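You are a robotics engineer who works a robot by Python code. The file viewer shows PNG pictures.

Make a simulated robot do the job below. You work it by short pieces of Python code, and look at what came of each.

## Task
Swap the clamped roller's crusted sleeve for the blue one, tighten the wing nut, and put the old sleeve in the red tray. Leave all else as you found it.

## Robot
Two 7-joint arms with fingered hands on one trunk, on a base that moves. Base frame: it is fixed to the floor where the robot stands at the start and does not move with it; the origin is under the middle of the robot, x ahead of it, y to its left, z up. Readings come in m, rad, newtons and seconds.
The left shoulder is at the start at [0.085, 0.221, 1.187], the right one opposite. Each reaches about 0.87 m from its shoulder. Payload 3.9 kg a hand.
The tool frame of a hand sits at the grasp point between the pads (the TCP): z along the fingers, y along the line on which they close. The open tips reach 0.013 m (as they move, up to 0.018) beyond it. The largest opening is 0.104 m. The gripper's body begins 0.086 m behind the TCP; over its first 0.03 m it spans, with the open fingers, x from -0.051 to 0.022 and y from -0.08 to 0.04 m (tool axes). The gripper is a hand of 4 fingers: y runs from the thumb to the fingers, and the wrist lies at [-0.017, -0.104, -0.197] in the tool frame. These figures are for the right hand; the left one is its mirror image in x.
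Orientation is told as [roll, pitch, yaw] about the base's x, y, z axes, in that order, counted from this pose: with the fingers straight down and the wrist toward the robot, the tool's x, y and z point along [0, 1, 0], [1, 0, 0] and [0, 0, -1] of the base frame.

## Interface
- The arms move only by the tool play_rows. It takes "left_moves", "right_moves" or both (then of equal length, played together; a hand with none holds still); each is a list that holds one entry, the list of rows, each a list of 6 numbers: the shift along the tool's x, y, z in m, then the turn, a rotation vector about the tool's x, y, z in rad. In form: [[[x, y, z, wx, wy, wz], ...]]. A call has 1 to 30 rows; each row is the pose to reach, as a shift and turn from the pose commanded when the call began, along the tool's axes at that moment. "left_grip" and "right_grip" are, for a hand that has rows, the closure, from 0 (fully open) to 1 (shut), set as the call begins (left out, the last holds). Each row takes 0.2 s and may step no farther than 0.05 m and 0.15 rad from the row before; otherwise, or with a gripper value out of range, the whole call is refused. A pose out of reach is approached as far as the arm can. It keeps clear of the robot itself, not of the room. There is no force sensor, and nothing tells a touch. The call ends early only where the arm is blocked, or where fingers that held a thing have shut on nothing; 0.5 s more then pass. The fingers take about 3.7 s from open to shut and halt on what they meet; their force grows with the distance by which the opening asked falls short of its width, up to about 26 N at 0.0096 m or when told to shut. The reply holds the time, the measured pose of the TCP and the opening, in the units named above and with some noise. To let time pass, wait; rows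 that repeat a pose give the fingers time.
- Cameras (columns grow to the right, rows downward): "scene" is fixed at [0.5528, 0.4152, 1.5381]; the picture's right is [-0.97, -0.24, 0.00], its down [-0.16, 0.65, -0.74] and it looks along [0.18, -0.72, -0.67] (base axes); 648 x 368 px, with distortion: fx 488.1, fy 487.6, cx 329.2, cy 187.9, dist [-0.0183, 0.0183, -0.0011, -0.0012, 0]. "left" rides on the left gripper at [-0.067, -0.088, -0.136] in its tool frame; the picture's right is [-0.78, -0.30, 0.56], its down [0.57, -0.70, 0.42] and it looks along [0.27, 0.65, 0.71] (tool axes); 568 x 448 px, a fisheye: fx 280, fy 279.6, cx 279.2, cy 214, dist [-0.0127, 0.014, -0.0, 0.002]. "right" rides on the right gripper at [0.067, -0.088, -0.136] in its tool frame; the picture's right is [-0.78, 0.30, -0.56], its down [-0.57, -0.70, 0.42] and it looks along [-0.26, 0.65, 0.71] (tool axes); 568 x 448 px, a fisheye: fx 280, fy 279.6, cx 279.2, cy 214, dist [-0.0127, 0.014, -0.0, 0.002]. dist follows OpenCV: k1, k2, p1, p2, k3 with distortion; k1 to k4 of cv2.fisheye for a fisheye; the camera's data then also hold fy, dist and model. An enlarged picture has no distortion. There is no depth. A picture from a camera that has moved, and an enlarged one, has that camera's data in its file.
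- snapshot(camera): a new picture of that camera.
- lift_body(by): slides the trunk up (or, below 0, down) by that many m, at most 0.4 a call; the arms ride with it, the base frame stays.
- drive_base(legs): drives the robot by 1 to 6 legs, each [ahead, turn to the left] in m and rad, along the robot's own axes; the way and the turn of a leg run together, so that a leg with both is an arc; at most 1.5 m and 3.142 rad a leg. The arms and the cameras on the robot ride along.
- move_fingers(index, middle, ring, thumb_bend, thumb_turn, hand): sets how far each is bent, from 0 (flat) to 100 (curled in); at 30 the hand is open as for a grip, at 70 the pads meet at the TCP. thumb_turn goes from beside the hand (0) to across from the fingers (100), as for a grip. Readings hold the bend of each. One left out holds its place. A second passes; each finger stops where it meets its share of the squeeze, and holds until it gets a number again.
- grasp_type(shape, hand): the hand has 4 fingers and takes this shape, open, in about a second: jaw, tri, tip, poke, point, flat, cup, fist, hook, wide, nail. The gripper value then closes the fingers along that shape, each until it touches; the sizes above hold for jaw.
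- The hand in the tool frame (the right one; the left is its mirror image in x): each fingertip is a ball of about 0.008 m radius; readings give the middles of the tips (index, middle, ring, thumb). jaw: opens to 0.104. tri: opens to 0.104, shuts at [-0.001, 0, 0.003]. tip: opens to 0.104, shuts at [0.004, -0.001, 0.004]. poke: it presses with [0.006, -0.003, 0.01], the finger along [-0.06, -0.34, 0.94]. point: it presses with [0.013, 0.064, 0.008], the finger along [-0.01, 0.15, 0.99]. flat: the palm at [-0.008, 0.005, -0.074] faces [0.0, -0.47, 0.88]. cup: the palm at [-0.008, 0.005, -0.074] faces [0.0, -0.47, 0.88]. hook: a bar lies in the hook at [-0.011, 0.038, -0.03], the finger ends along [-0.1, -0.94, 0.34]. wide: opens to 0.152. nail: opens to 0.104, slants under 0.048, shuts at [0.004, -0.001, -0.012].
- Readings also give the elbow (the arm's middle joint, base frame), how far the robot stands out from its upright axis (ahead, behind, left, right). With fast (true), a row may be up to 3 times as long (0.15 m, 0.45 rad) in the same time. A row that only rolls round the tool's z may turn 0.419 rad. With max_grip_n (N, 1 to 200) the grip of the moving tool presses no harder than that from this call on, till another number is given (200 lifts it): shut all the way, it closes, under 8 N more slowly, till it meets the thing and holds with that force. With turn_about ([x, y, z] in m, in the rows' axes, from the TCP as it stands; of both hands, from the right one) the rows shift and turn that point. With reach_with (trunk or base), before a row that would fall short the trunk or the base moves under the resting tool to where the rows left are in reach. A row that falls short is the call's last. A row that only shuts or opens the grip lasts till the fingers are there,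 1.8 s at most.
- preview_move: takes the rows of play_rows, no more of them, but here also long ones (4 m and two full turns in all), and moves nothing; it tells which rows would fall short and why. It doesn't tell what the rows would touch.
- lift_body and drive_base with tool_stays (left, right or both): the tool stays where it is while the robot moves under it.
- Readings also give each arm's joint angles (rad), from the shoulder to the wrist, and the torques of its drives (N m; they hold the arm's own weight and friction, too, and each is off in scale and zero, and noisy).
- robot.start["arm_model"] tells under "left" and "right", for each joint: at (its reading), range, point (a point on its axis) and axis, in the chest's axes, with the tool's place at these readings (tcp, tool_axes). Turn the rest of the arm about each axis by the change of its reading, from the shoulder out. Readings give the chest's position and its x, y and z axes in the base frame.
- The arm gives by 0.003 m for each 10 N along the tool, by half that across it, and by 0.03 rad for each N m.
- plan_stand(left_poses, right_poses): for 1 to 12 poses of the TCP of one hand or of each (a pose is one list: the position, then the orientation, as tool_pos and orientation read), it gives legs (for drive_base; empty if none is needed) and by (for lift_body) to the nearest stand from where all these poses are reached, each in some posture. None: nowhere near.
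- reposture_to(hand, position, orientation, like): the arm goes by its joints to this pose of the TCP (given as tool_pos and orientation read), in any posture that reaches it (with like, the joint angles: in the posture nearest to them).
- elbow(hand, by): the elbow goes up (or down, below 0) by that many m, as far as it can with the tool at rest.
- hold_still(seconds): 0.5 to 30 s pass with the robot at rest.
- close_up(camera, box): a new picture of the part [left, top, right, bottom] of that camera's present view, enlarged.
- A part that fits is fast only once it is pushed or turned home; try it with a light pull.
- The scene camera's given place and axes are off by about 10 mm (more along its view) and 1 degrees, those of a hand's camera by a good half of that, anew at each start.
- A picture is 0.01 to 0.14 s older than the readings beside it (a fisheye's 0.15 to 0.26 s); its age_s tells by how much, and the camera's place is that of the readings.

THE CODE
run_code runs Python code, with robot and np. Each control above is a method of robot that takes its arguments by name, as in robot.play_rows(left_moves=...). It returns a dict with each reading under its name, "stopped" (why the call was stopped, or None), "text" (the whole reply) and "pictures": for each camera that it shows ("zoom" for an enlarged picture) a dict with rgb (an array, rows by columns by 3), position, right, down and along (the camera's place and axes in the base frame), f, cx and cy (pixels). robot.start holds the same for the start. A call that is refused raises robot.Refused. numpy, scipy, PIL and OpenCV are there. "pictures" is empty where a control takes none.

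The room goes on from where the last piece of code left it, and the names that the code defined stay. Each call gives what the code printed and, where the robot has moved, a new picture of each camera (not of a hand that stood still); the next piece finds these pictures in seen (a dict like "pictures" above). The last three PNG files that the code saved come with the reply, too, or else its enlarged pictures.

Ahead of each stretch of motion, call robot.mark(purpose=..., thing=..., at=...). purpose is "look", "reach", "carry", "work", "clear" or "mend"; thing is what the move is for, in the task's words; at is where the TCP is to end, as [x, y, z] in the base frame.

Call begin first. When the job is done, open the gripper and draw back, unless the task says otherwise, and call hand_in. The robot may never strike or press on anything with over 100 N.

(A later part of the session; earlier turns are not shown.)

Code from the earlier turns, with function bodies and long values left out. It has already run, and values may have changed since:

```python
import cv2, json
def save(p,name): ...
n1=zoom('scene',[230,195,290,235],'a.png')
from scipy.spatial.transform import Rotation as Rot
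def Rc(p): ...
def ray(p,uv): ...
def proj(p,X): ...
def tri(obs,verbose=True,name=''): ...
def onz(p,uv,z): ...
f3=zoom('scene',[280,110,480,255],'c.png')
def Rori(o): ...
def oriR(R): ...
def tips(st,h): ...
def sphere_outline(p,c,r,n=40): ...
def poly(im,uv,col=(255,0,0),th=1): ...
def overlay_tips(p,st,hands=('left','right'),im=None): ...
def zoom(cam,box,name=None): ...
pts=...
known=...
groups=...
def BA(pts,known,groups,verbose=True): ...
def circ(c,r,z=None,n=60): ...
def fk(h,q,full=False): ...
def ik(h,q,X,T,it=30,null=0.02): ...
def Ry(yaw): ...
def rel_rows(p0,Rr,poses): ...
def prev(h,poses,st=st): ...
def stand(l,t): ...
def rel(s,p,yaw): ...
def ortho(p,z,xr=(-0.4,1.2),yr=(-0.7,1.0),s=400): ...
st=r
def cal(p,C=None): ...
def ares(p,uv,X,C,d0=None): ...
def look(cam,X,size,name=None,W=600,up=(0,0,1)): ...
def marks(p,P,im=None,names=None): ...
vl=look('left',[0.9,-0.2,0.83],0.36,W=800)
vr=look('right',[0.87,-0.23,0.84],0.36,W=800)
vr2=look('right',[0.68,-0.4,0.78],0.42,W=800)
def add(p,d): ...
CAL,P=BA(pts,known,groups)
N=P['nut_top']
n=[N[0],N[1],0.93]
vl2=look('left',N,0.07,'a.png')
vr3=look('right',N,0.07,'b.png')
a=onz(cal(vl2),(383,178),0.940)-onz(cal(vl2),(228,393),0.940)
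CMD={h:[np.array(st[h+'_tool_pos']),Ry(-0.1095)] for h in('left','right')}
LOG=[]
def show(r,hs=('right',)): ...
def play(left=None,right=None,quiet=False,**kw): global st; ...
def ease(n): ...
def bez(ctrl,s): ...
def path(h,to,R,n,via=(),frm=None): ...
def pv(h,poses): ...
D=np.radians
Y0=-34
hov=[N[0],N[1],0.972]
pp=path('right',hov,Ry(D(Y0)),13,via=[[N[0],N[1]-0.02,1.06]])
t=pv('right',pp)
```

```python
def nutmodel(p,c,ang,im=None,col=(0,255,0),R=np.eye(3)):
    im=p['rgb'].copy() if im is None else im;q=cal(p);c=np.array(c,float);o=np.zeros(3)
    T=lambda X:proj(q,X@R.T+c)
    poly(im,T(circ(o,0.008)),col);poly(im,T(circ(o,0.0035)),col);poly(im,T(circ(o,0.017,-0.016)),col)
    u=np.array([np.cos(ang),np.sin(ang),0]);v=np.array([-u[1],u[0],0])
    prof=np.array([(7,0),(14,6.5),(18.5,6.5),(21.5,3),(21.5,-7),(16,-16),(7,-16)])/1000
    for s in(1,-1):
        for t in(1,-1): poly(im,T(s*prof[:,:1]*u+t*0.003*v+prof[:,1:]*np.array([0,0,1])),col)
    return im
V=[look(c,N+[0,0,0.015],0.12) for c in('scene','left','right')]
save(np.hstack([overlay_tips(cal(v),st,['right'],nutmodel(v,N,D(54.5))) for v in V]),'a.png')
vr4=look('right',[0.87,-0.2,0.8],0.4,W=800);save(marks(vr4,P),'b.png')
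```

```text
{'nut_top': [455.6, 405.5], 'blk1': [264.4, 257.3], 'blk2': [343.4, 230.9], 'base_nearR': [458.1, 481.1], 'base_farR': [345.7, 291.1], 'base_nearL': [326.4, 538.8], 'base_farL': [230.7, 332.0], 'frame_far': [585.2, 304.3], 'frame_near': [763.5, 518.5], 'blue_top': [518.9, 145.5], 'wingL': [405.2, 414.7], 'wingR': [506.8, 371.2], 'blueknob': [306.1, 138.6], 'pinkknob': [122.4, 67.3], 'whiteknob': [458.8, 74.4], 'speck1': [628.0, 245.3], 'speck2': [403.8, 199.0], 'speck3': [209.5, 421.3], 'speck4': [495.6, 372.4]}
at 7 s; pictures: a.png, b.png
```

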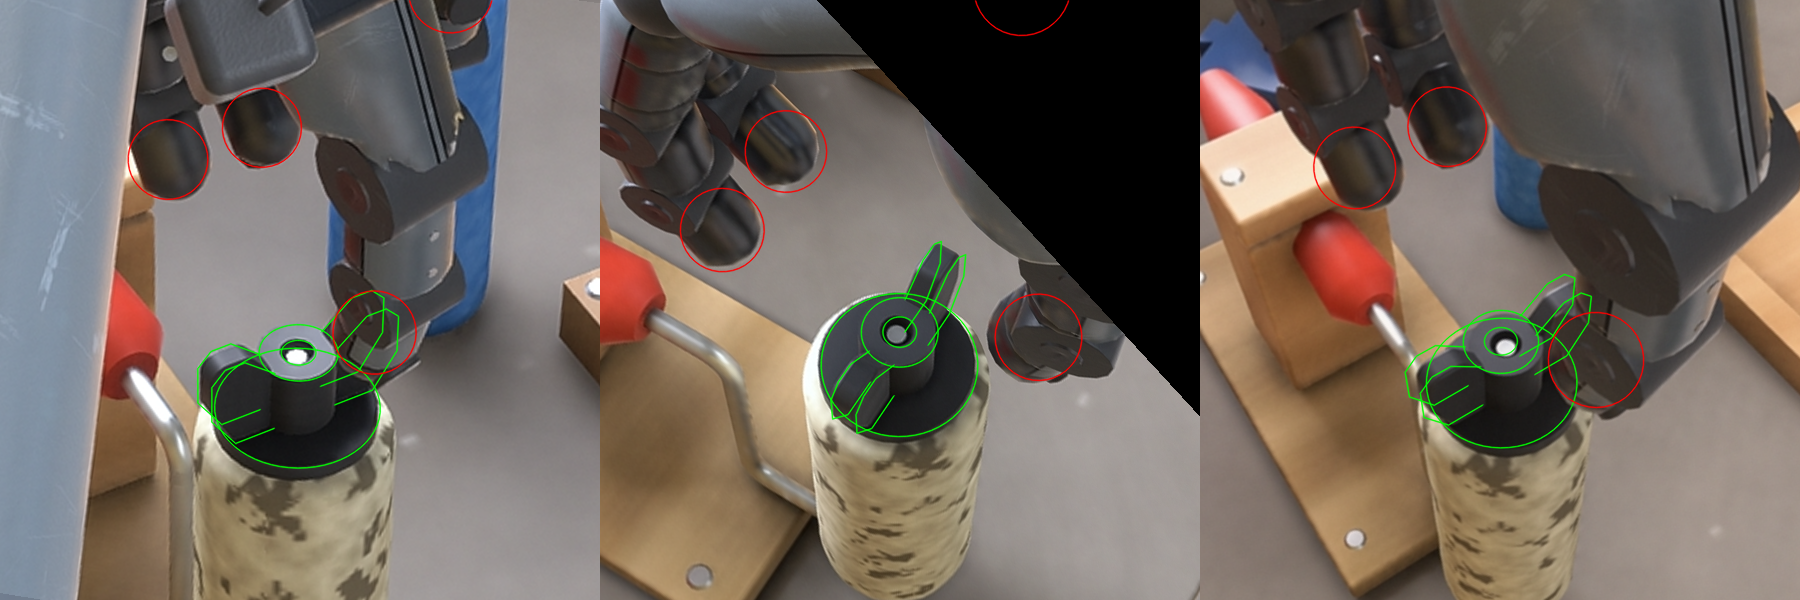

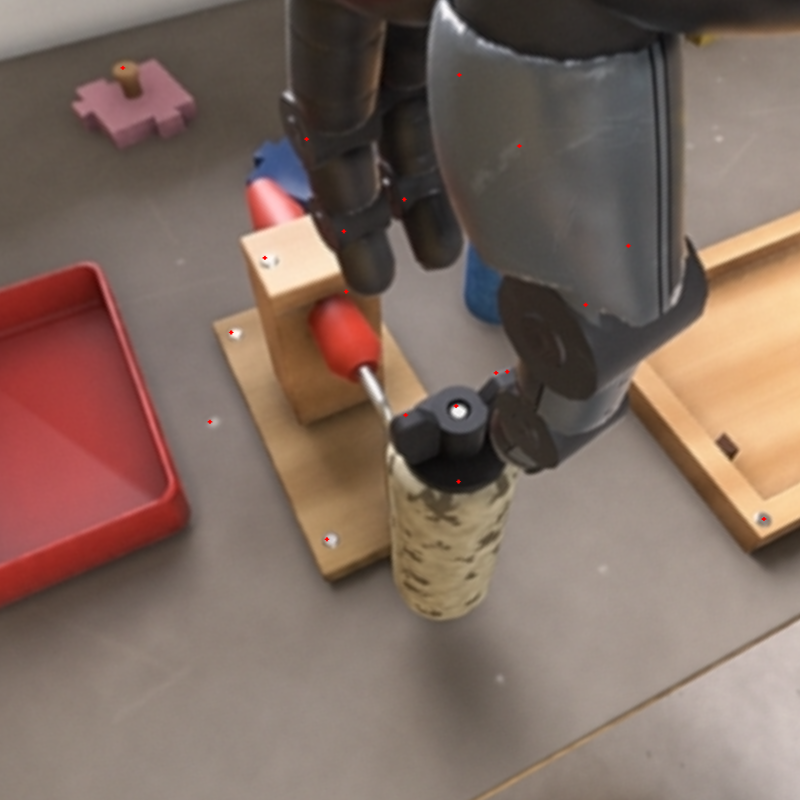

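```python
add(vr4,{'blk1':(268,261),'base_nearL':(330.5,540.5),'base_farL':(235,333),'frame_near':(763,519),'pinkknob':(125,69),'speck3':(214,422)})
add(V[2],{'nut_top':(304,342)})
T_=tips(st,'right')
known+=[(V[0],(169,160),T_[0]),(V[0],(261,128),T_[1]),(V[1],(121,226),T_[0]),(V[1],(182,152),T_[1]),(V[2],(163,168),T_[0]),(V[2],(250,127),T_[1])]
CAL,P=BA(pts,known,groups,False);N=P['nut_top'];B=P['blue_top'];print(N,B,CAL)
CMD['right'][0]=CMD['right'][0]+[0.0012,0.0008,-0.0013];CMD['left'][0]=CMD['left'][0]+[0.0005,0.0003,-0.0015]
OFF=np.array([-0.001,0.0012,0])
def npose(yaw,z,c=None):
    R=Ry(D(yaw));c=N if c is None else c
    return (np.array([c[0],c[1],z])-R@OFF,R)
Y0=-35.5;ZG=0.931
play(right=path('right',*npose(Y0,ZG),5),right_grip=0.66)
V=[look(c,N,0.10) for c in('scene','left','right')]
save(np.hstack([overlay_tips(cal(v),st,['right'],nutmodel(v,N,D(54.5))) for v in V]),'a.png')
e=np.array(st['right_tool_pos'])-CMD['right'][0]
if np.abs(e).max()<0.002:
    play(right=[npose(Y0,ZG)],right_grip=1.0)
    V=[look(c,N,0.10) for c in('scene','left','right')]
    save(np.hstack([v['rgb'] for v in V]),'b.png')
    print((tips(st,'right')-N)@Ry(D(Y0)))
```

```text
[ 0.8106 -0.128   0.9337] [ 0.8633 -0.3108  0.8784] {'scene': array([-0.0094, -0.0042,  0.0049, -0.0087,  0.0163, -0.0119]), 'left': array([ 0.0008,  0.0005,  0.0023, -0.0067,  0.0037, -0.0081]), 'right': array([ 0.0005,  0.0044, -0.0021,  0.0022, -0.0035,  0.0075])}
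t 8.4 stopped None chest [0.3164, -0.0175, 1.1798]
  ! right joints allow a turn about the tool's z of: [0.873, -4.887]
right [0.8093, -0.1257, 0.9314] [  0.1   0.1 -35.1] w 0.0343 err mm [-0.9  0.8  0.4] deg [0.11 0.06 0.38]
  bend [56.0, 56.0, 95.0, 56.0, 100.0] tips [[0.0085, 0.0263, 0.0052], [-0.0111, 0.0248, 0.0046], [-0.0297, -0.0075, -0.0531], [-0.0001, -0.0259, 0.0029]]
  q [1.18, 0.826, -1.356, 2.199, 0.731, -1.805, 2.073] tau [14.28, 5.5, 7.99, 1.9, -1.47, -0.16, -0.16] elbow [0.6084, -0.4142, 1.134]
t 10.1 stopped None chest [0.3161, -0.0173, 1.1798]
  ! right joints allow a turn about the tool's z of: [0.873, -4.887]
right [0.8093, -0.1244, 0.9305] [  0.2   0.1 -35.1] w 0.0121 err mm [-0.9  2.1 -0.5] deg [ 0.21 -0.01  0.38]
  bend [67.0, 66.0, 97.0, 66.0, 100.0] tips [[0.0081, 0.0119, 0.0039], [-0.0108, 0.0148, 0.0025], [-0.0296, -0.0066, -0.0579], [0.0005, -0.0126, 0.0016]]
  q [1.18, 0.826, -1.356, 2.199, 0.731, -1.805, 2.075] tau [13.62, 5.27, 7.85, 0.95, -1.46, -0.49, -0.15] elbow [0.6103, -0.4126, 1.1397]
[[ 0.0104  0.0087  0.0071]
 [-0.0085  0.0117  0.0057]
 [-0.0276 -0.0095 -0.0546]
 [ 0.0026 -0.0158  0.0048]]
at 10 s; pictures: scene, right, a.png, b.png
```

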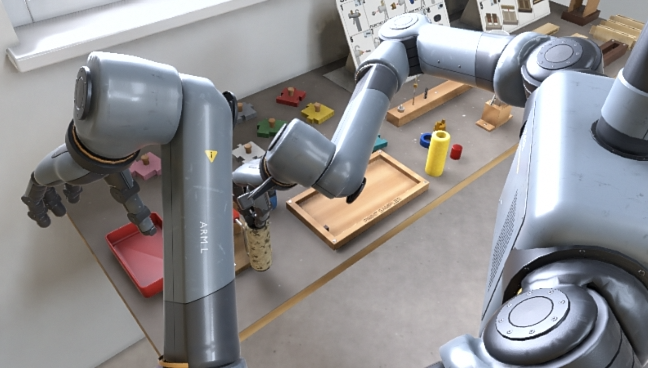

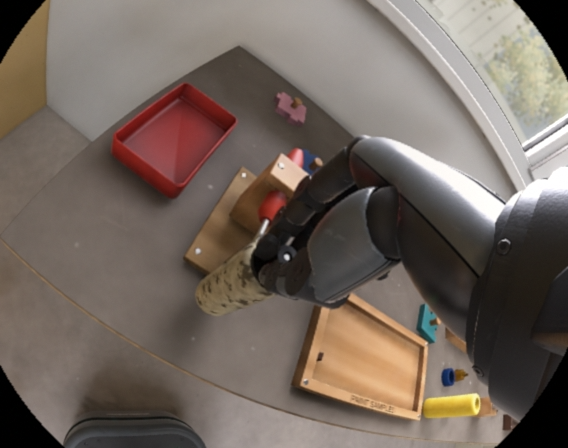

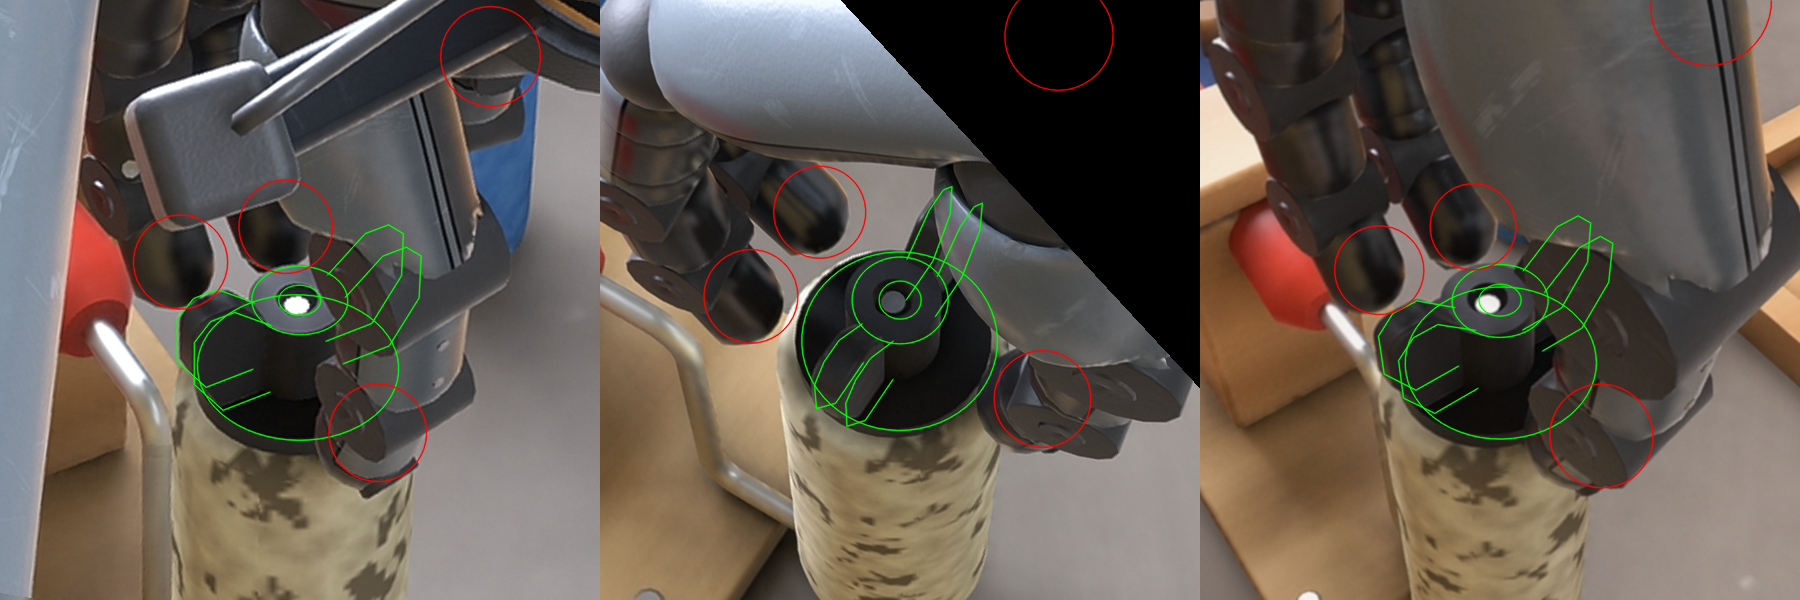

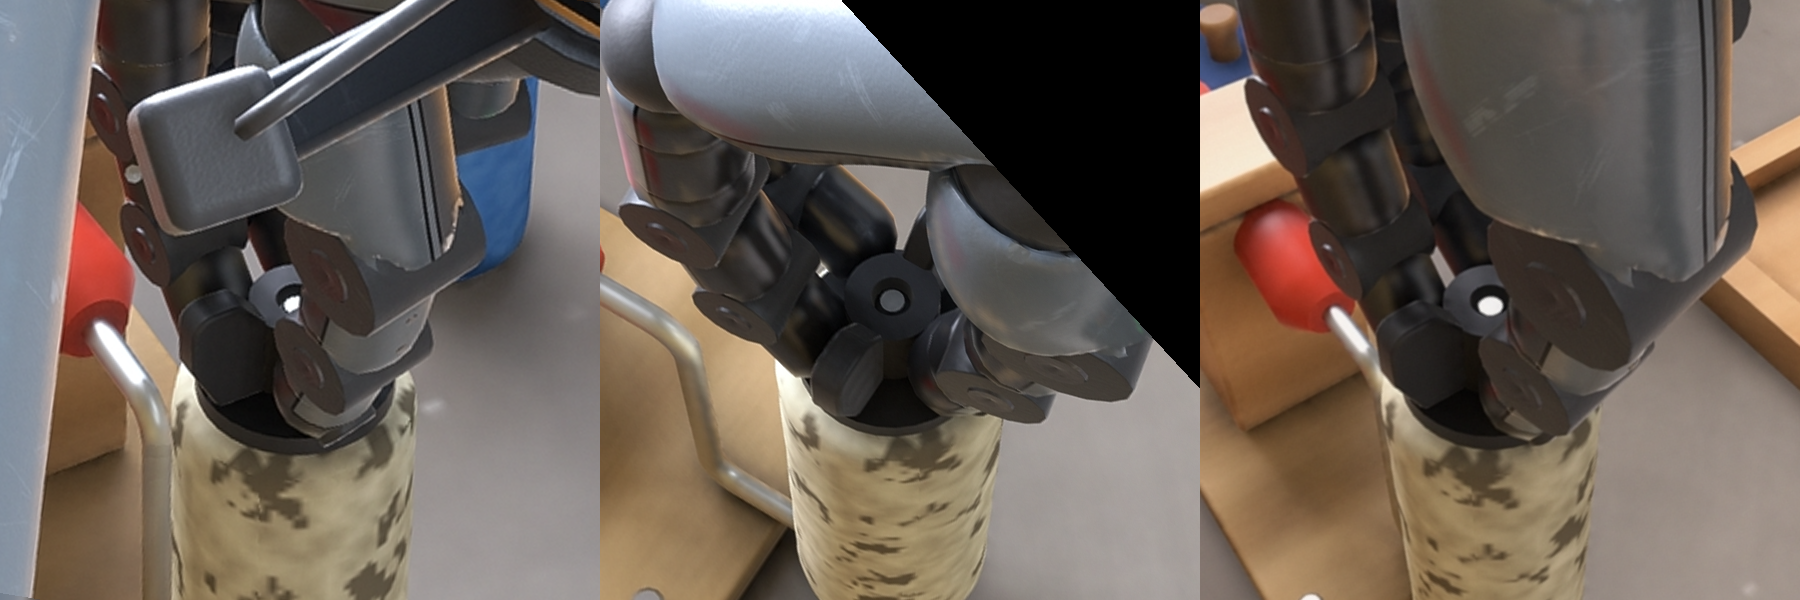

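```python
N=np.array([0.8110,-0.1278,0.9335])
def stroke(y0,y1,z0,z1,n): return [npose(y0+(y1-y0)*s,z0+(z1-z0)*s) for s in ease(n)]
def views(c,ang=None,size=0.09,name='a.png',cams=('scene','left','right')):
    V=[look(k,c,size) for k in cams]
    top=np.hstack([np.clip((v['rgb']/255.)**0.7*255,0,255).astype(np.uint8) for v in V])
    if ang is not None: top=np.vstack([top,np.hstack([nutmodel(v,c,D(ang)) for v in V])])
    save(top,name);return V
robot.mark(purpose='work',thing='wing nut',at=[0.811,-0.127,0.932])
play(right=stroke(Y0,Y0+60,ZG,ZG+0.0003,8))
V=views(N,54.5+60)
```

```text
t 12.2 stopped None chest [0.3151, -0.0173, 1.1789]
  ! right joints allow a turn about the tool's z of: [1.92, -3.84]
right [0.8085, -0.1262, 0.9301] [ 0.2 -0.1 24.6] w 0.0079 err mm [-1.   1.2 -1.2] deg [ 0.2  -0.03  0.14]
  bend [70.0, 67.0, 100.0, 67.0, 100.0] tips [[0.0081, 0.0091, 0.0043], [-0.0108, 0.0122, 0.002], [-0.0295, -0.0051, -0.0634], [-0.0017, -0.011, 0.0015]]
  q [1.185, 1.201, -1.415, 2.316, 0.764, -0.948, 1.101] tau [14.1, 6.77, 9.82, 0.16, -1.99, 0.67, -0.1] elbow [0.5438, -0.4844, 1.1833]
at 12 s; pictures: scene, right, a.png
```

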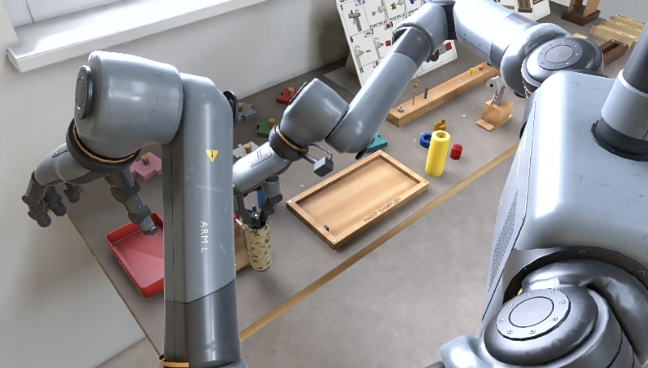

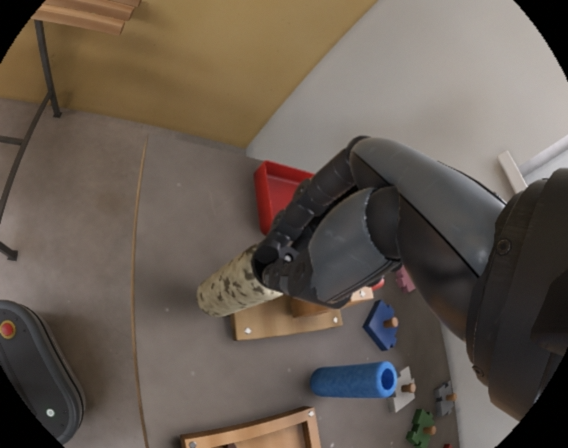

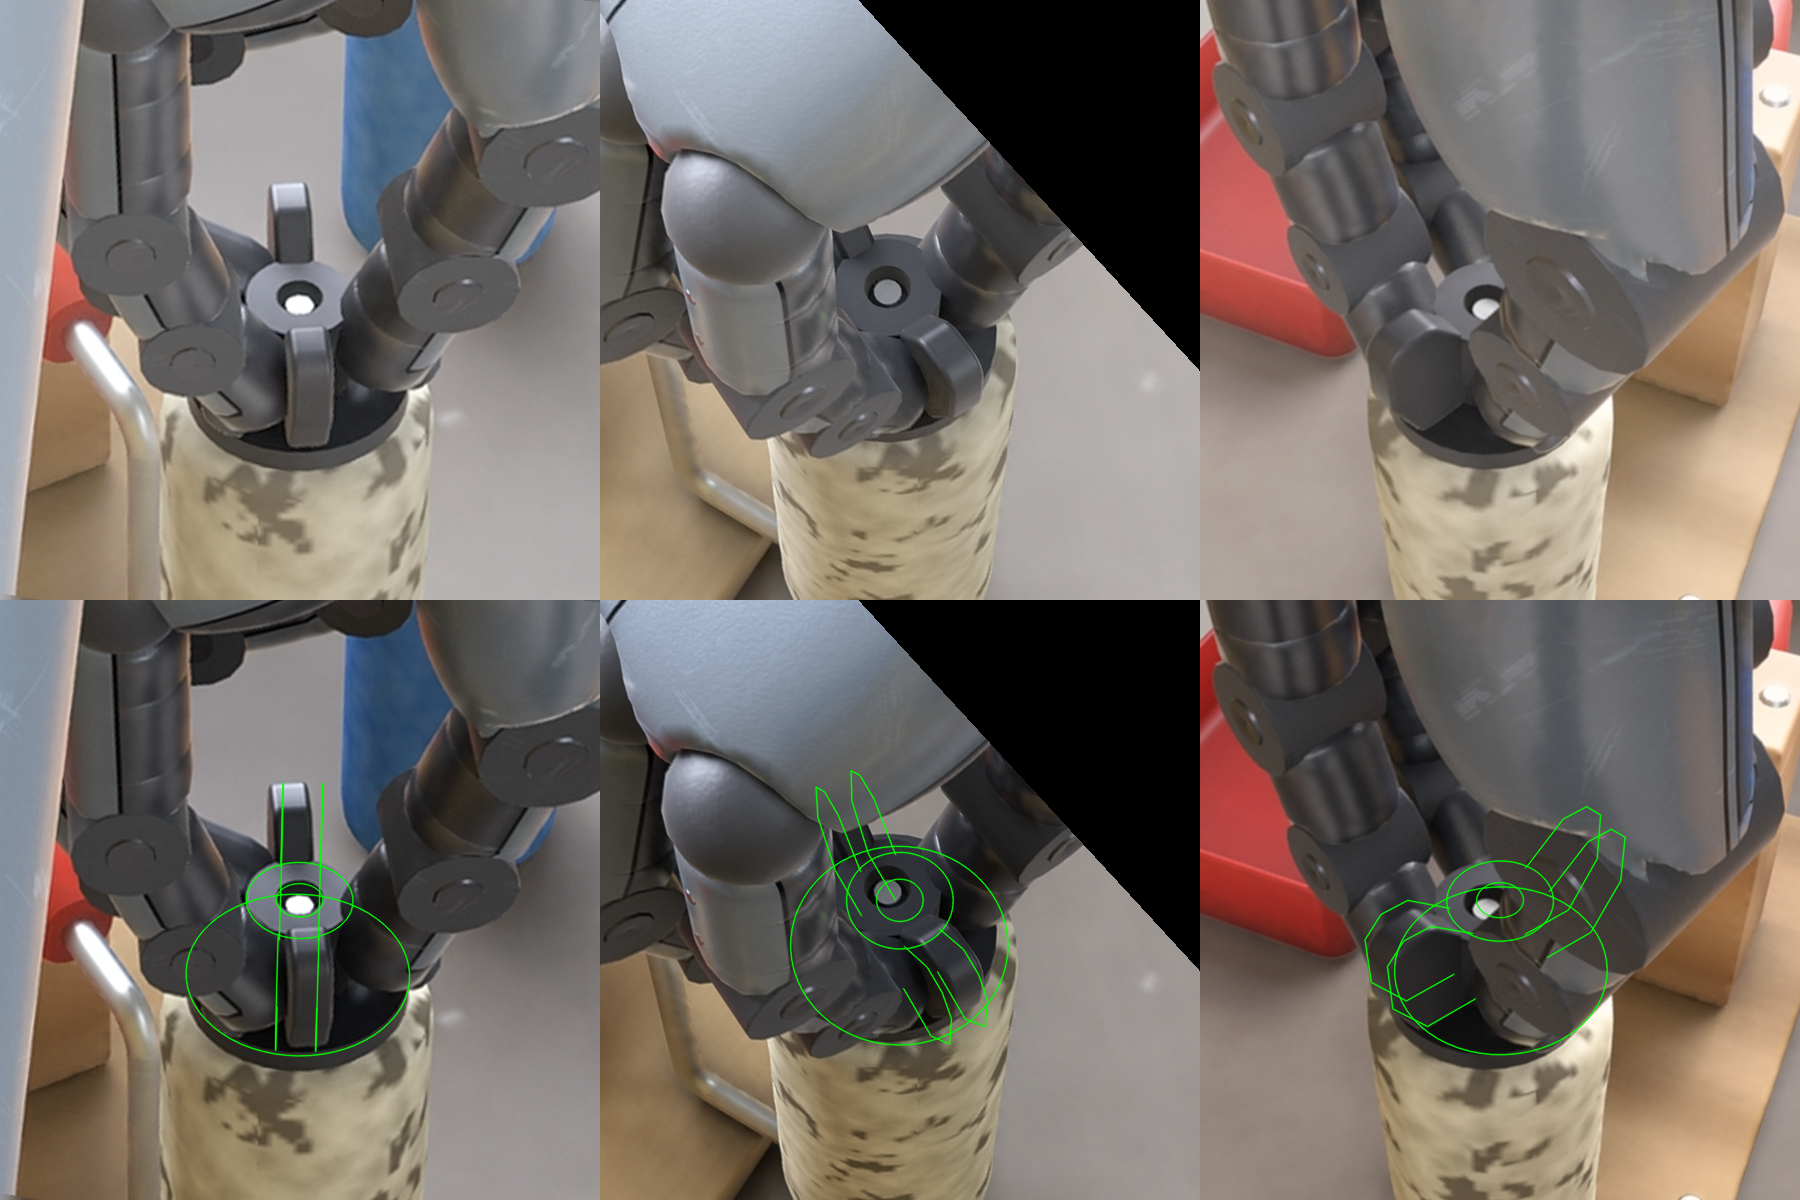

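```python
pp=stroke(Y0+60,Y0+180,ZG+0.0003,ZG+0.001,13)
def chk(h,pp):
    rows=[CMD[h]]+pp;a=max(np.linalg.norm(b[0]-a[0]) for a,b in zip(rows[:-1],rows[1:]));w=max(Rot.from_matrix(a[1].T@b[1]).magnitude() for a,b in zip(rows[:-1],rows[1:]))
    t=pv(h,pp);print('max step',round(a,4),round(w,3),t.split('\n')[0]);return t.startswith('every')
if chk('right',pp):
    try: play(right=pp)
    except robot.Refused as e:
        print('refused',e); play(right=stroke(Y0+60,Y0+180,ZG+0.0003,ZG+0.001,19))
V=views(N,59.5)
```

```text
max step 0.0003 0.213 every row is in reach
t 15.3 stopped None chest [0.3166, -0.0183, 1.1822]
  ! right joints allow a turn about the tool's z of: [4.014, -1.745]
right [0.8104, -0.1305, 0.9313] [ -0.2  -0.1 144.7] w 0.0074 err mm [-1.  -1.2 -0.7] deg [ 0.25 -0.04  0.17]
  bend [69.0, 68.0, 100.0, 68.0, 100.0] tips [[0.008, 0.0104, 0.0037], [-0.0107, 0.012, 0.0017], [-0.0295, -0.0053, -0.0641], [0.0009, -0.011, 0.0021]]
  q [1.328, 0.777, -1.216, 1.524, 2.149, -1.585, -1.639] tau [17.99, 2.78, 8.93, 1.84, 0.55, 1.12, -0.27] elbow [0.6331, -0.3921, 1.1759]
at 15 s; pictures: scene, right, a.png
```

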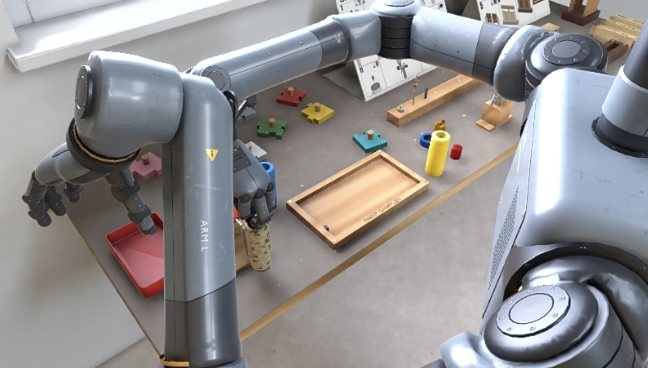

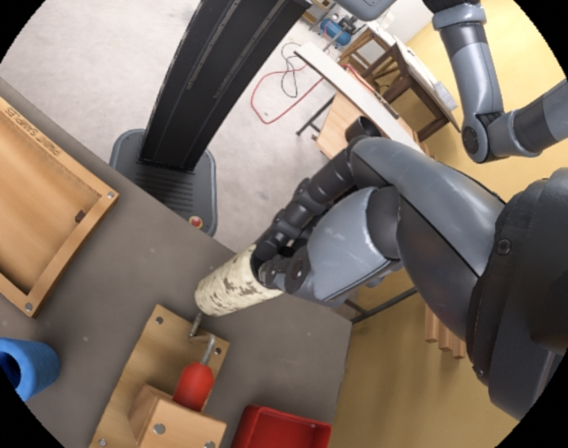

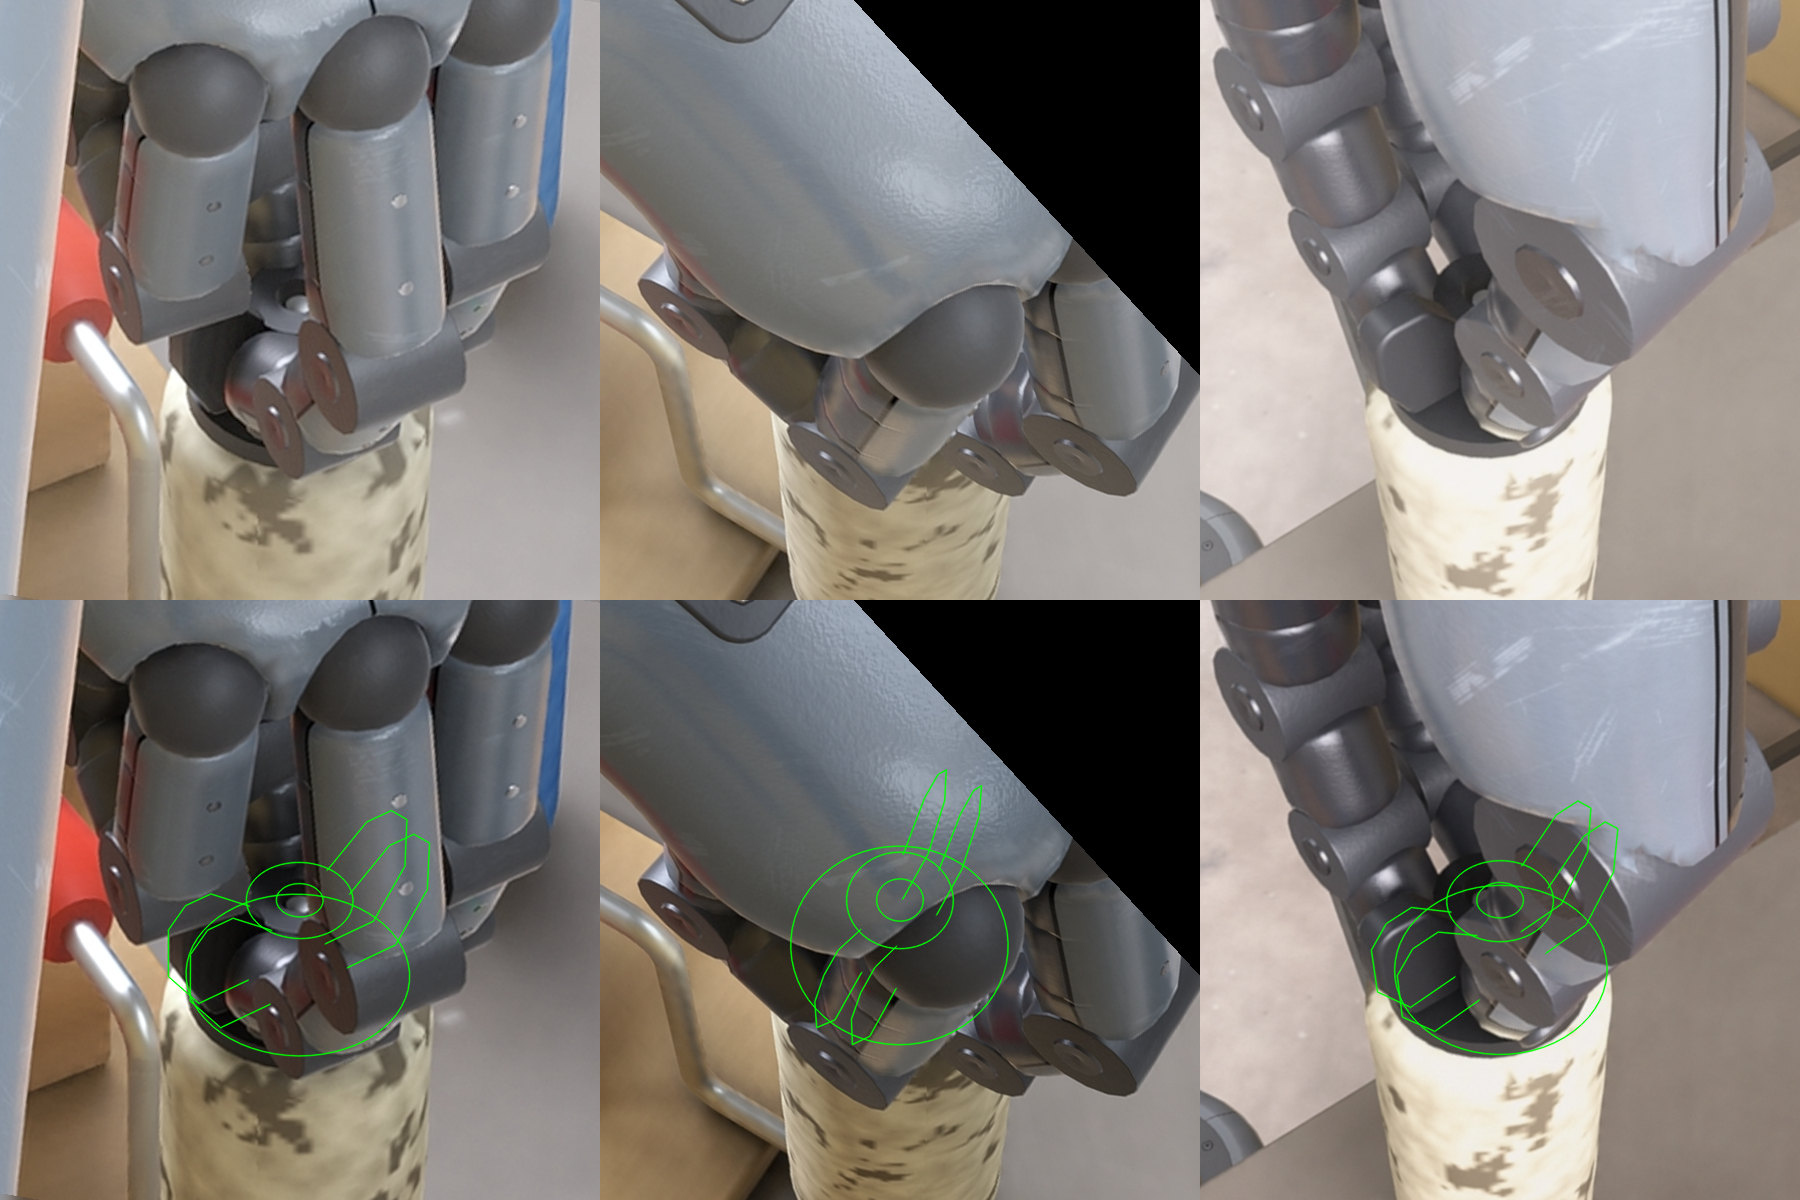

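```python
pp=[tuple(CMD['right'])]+stroke(Y0+180,Y0,ZG+0.001,ZG+0.001,14)
if chk('right',pp): play(right=pp,right_grip=0.45)
V=views(N,59.5,size=0.07)
```

```text
max step 0.0005 0.296 every row is in reach
t 19.9 stopped None chest [0.3169, -0.0177, 1.1795]
  ! right joints allow a turn about the tool's z of: [0.873, -4.887]
right [0.8109, -0.1246, 0.9313] [ -0.2   0.1 -35.6] w 0.0573 err mm [ 0.3  1.7 -0.7] deg [-0.11  0.15 -0.14]
  bend [48.0, 48.0, 95.0, 48.0, 100.0] tips [[0.0095, 0.0364, 0.0037], [-0.0107, 0.0371, 0.0044], [-0.0307, -0.0071, -0.0549], [0.0001, -0.0373, 0.0032]]
  q [1.206, 0.833, -1.377, 2.203, 0.752, -1.798, 2.094] tau [14.89, 4.68, 7.89, 1.56, -1.29, -0.35, -0.14] elbow [0.6118, -0.4134, 1.1463]
at 20 s; pictures: scene, right, a.png
```

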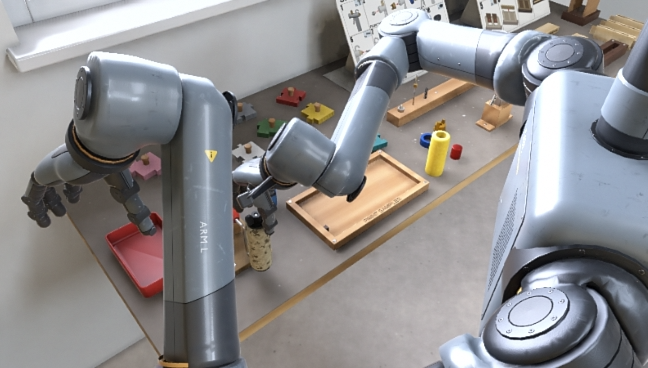

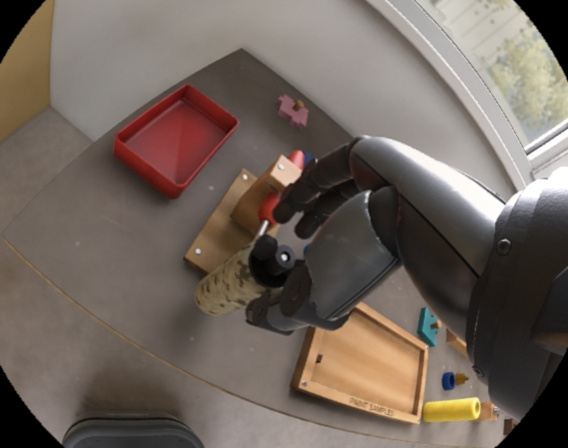

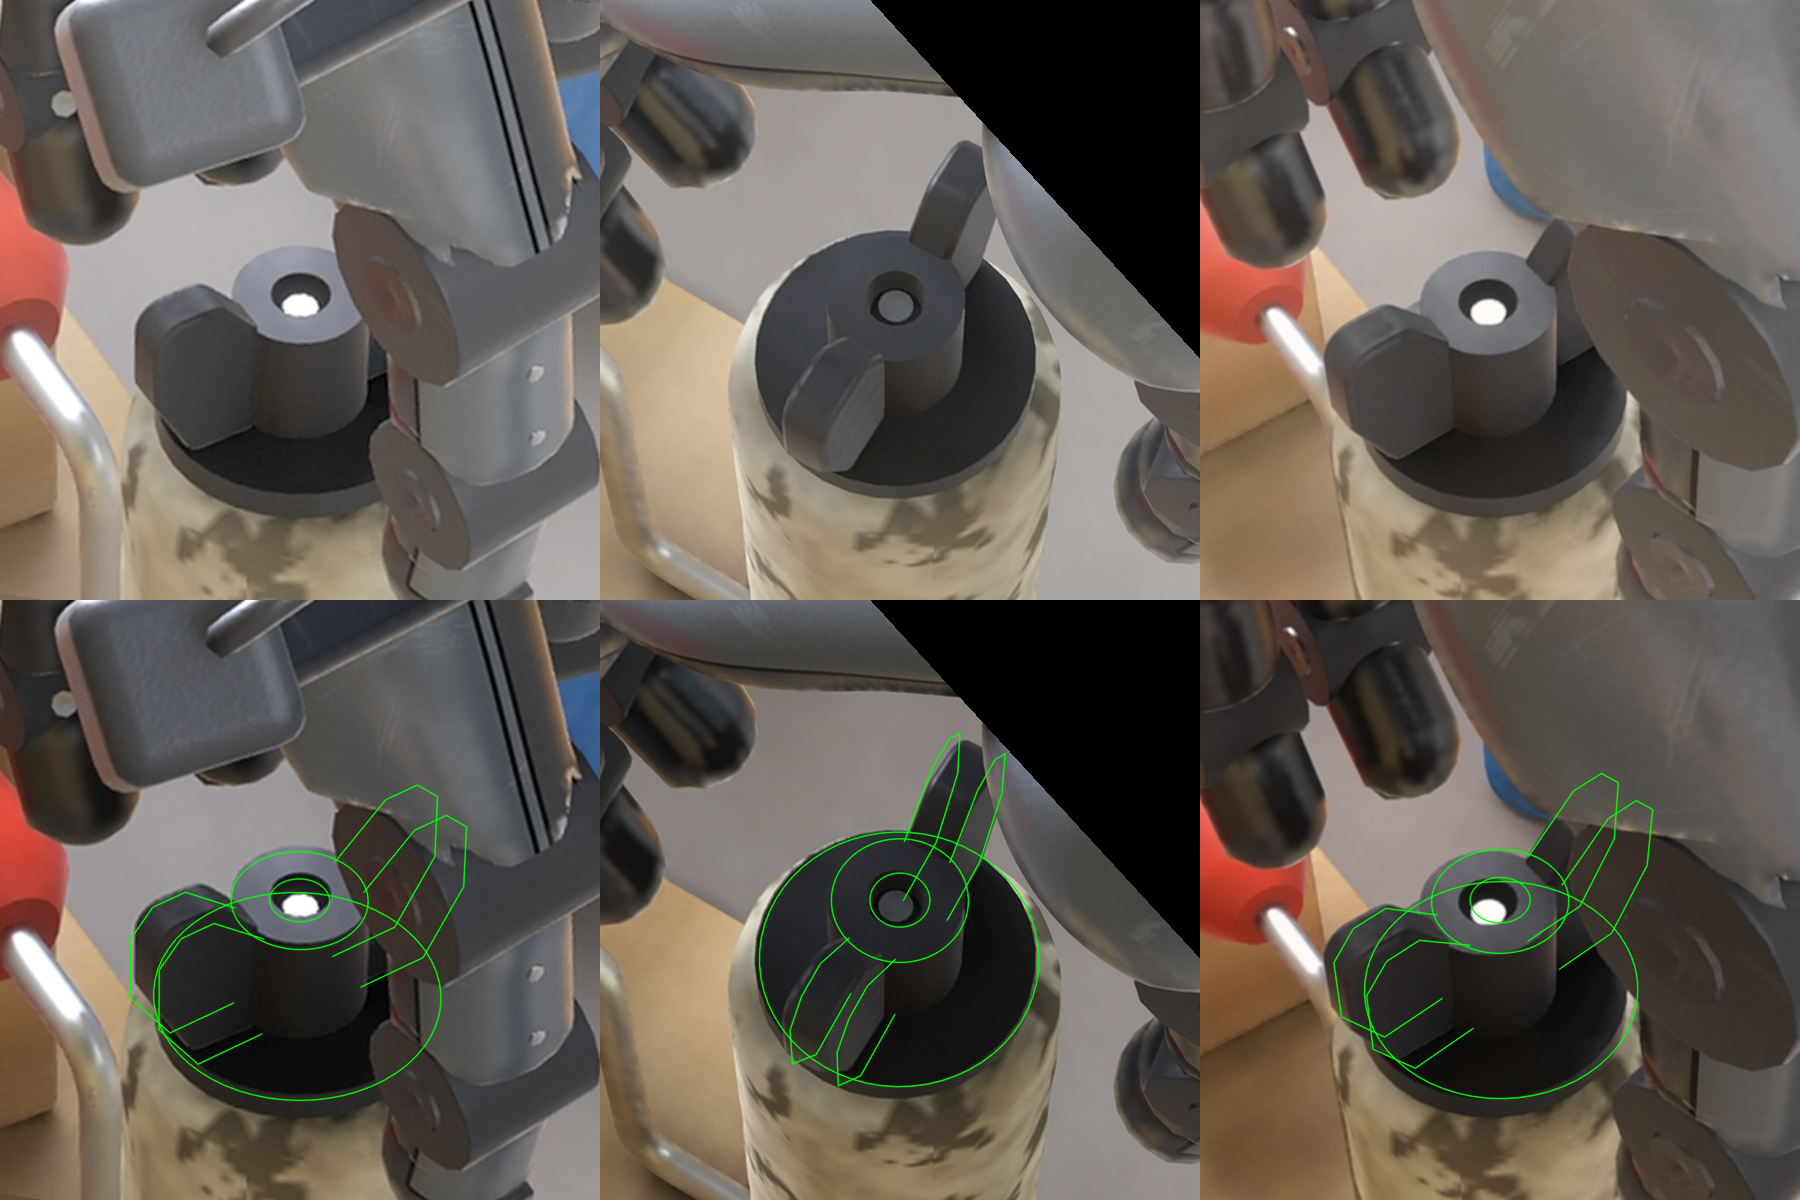

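```python
def nutz(p,uv):
    o,d=ray(cal(p),uv);t=((N0[:2]-o[:2])@d[:2])/(d[:2]@d[:2]);return o+t*d
N0=N.copy()
def cmp_scene(name='b.png'):
    p=zoom('scene',[230,195,290,235])
    a=[cv2.resize(x['rgb'][90:340,160:410],None,fx=3,fy=3,interpolation=cv2.INTER_CUBIC) for x in (n1,p)]
    im=np.hstack(a)
    for y in range(0,750,30): cv2.line(im,(0,y),(1500,y),(255,0,0),1) if y%150==0 else cv2.line(im,(720,y),(780,y),(255,0,0),1)
    save(im,name);return p
h1=cmp_scene()
print(nutz(n1,(284.5,179)),nutz(n1,(284.5,169)),nutz(V[0],(301,294)))
pp=[tuple(CMD['right'])]*2+stroke(Y0,Y0+180,ZG+0.001,ZG+0.002,17)
if chk('right',pp): play(right=pp,right_grip=1.0)
V=views(N+[0,0,0.002],59.5,size=0.07)
```

```text
[ 0.8108 -0.1279  0.9339] [ 0.8106 -0.128   0.9365] [ 0.8108 -0.1279  0.9345]
max step 0.0004 0.245 every row is in reach
t 26.1 stopped None chest [0.3165, -0.0178, 1.1793]
  ! right joints allow a turn about the tool's z of: [4.014, -1.745]
right [0.8115, -0.1299, 0.9324] [ -0.3  -0.3 144.4] w 0.0047 err mm [ 0.1 -0.6 -0.6] deg [ 0.45  0.03 -0.12]
  bend [69.0, 68.0, 100.0, 67.0, 100.0] tips [[0.008, 0.0098, 0.0045], [-0.0116, 0.0102, 0.0044], [-0.0303, -0.0054, -0.0642], [0.0013, -0.0109, 0.0027]]
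  q [1.346, 0.785, -1.232, 1.527, 2.169, -1.576, -1.644] tau [19.23, 5.33, 9.52, 0.14, -0.25, 0.53, -0.28] elbow [0.6315, -0.3938, 1.179]
at 26 s; pictures: scene, right, b.png, a.png
```

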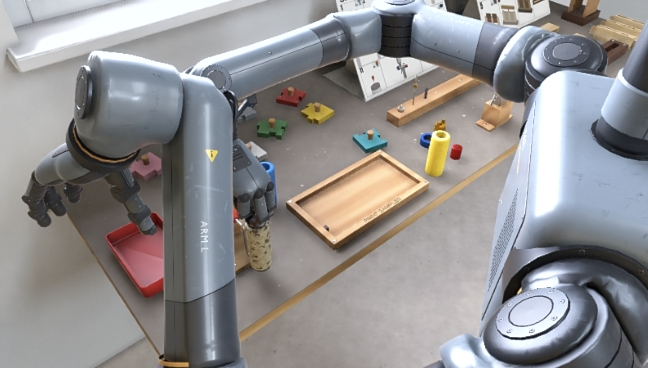

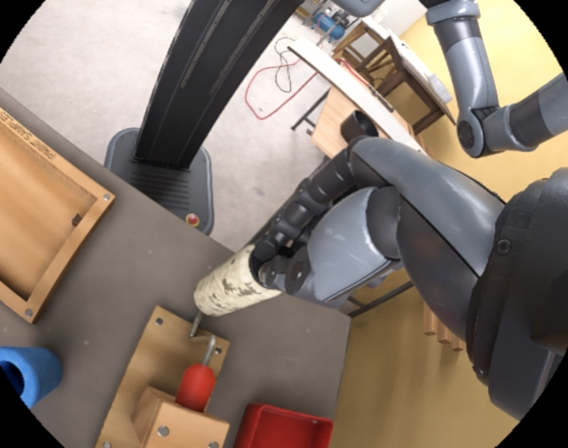

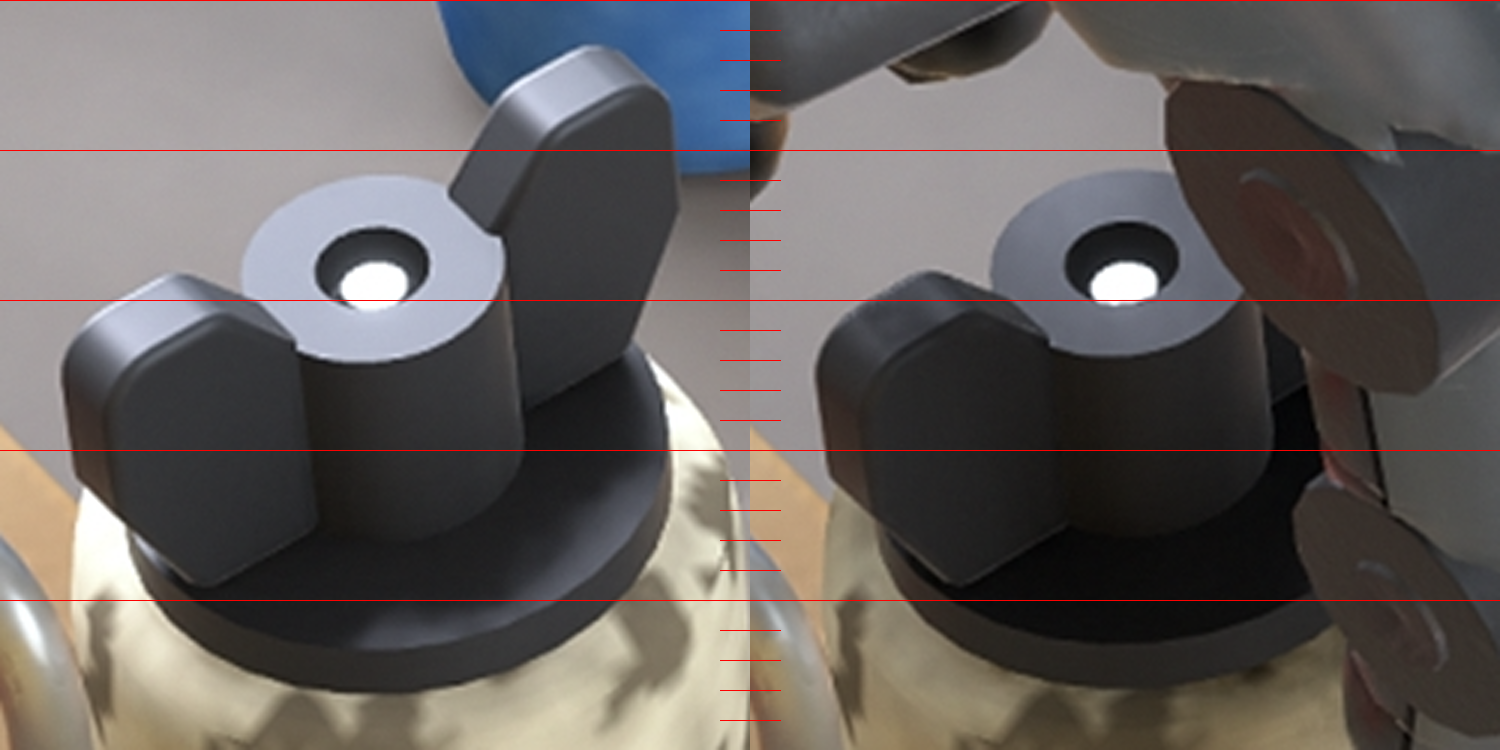

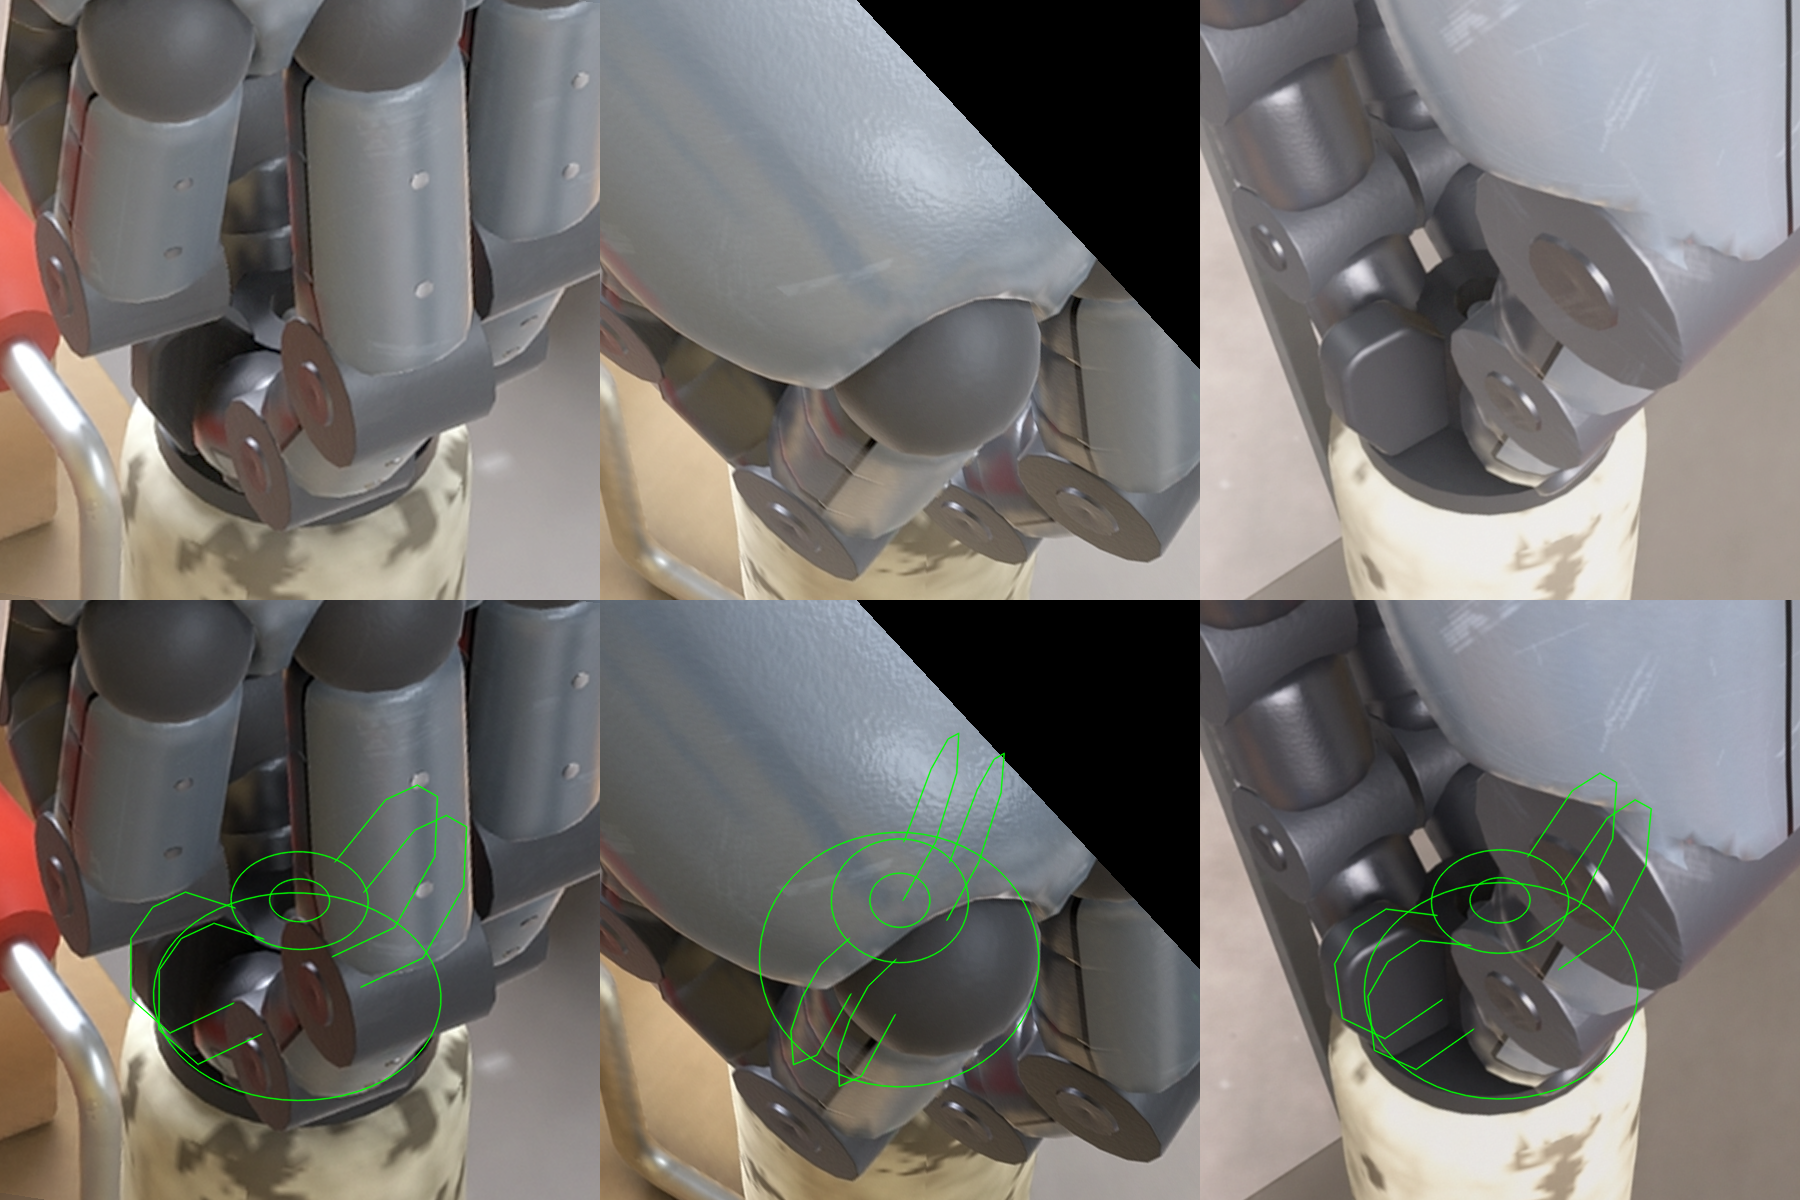

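```python
def cmp(a,b,name='b.png',g=0.7):
    A=[cv2.resize(np.clip((x['rgb'][70:360,140:430]/255.)**g*255,0,255).astype(np.uint8),None,fx=2.5,fy=2.5,interpolation=cv2.INTER_CUBIC) for x in (a,b)]
    im=np.hstack(A)
    for y in range(0,725,100): cv2.line(im,(0,y),(1450,y),(255,0,0),1)
    save(im,name)
SB=[230,195,290,235]
e2=zoom('scene',SB)
play(right=[npose(Y0+180,ZG+0.0033),npose(Y0+180,ZG+0.0045)])
e2p=zoom('scene',SB);cmp(e2,e2p)
```

```text
t 26.7 stopped None chest [0.3166, -0.0178, 1.1792]
  ! right joints allow a turn about the tool's z of: [4.014, -1.745]
right [0.8115, -0.13, 0.9326] [ -0.3  -0.1 144.3] w 0.0047 err mm [ 0.1 -0.7 -2.9] deg [ 0.35 -0.11 -0.17]
  bend [69.0, 68.0, 100.0, 68.0, 100.0] tips [[0.008, 0.0098, 0.0045], [-0.0116, 0.0102, 0.0044], [-0.0303, -0.0054, -0.0642], [-0.0007, -0.0114, 0.0022]]
  q [1.347, 0.785, -1.232, 1.527, 2.169, -1.576, -1.642] tau [21.44, 6.83, 10.97, -0.21, -0.01, 0.37, -0.18] elbow [0.6315, -0.3938, 1.179]
at 27 s; pictures: scene, b.png
```

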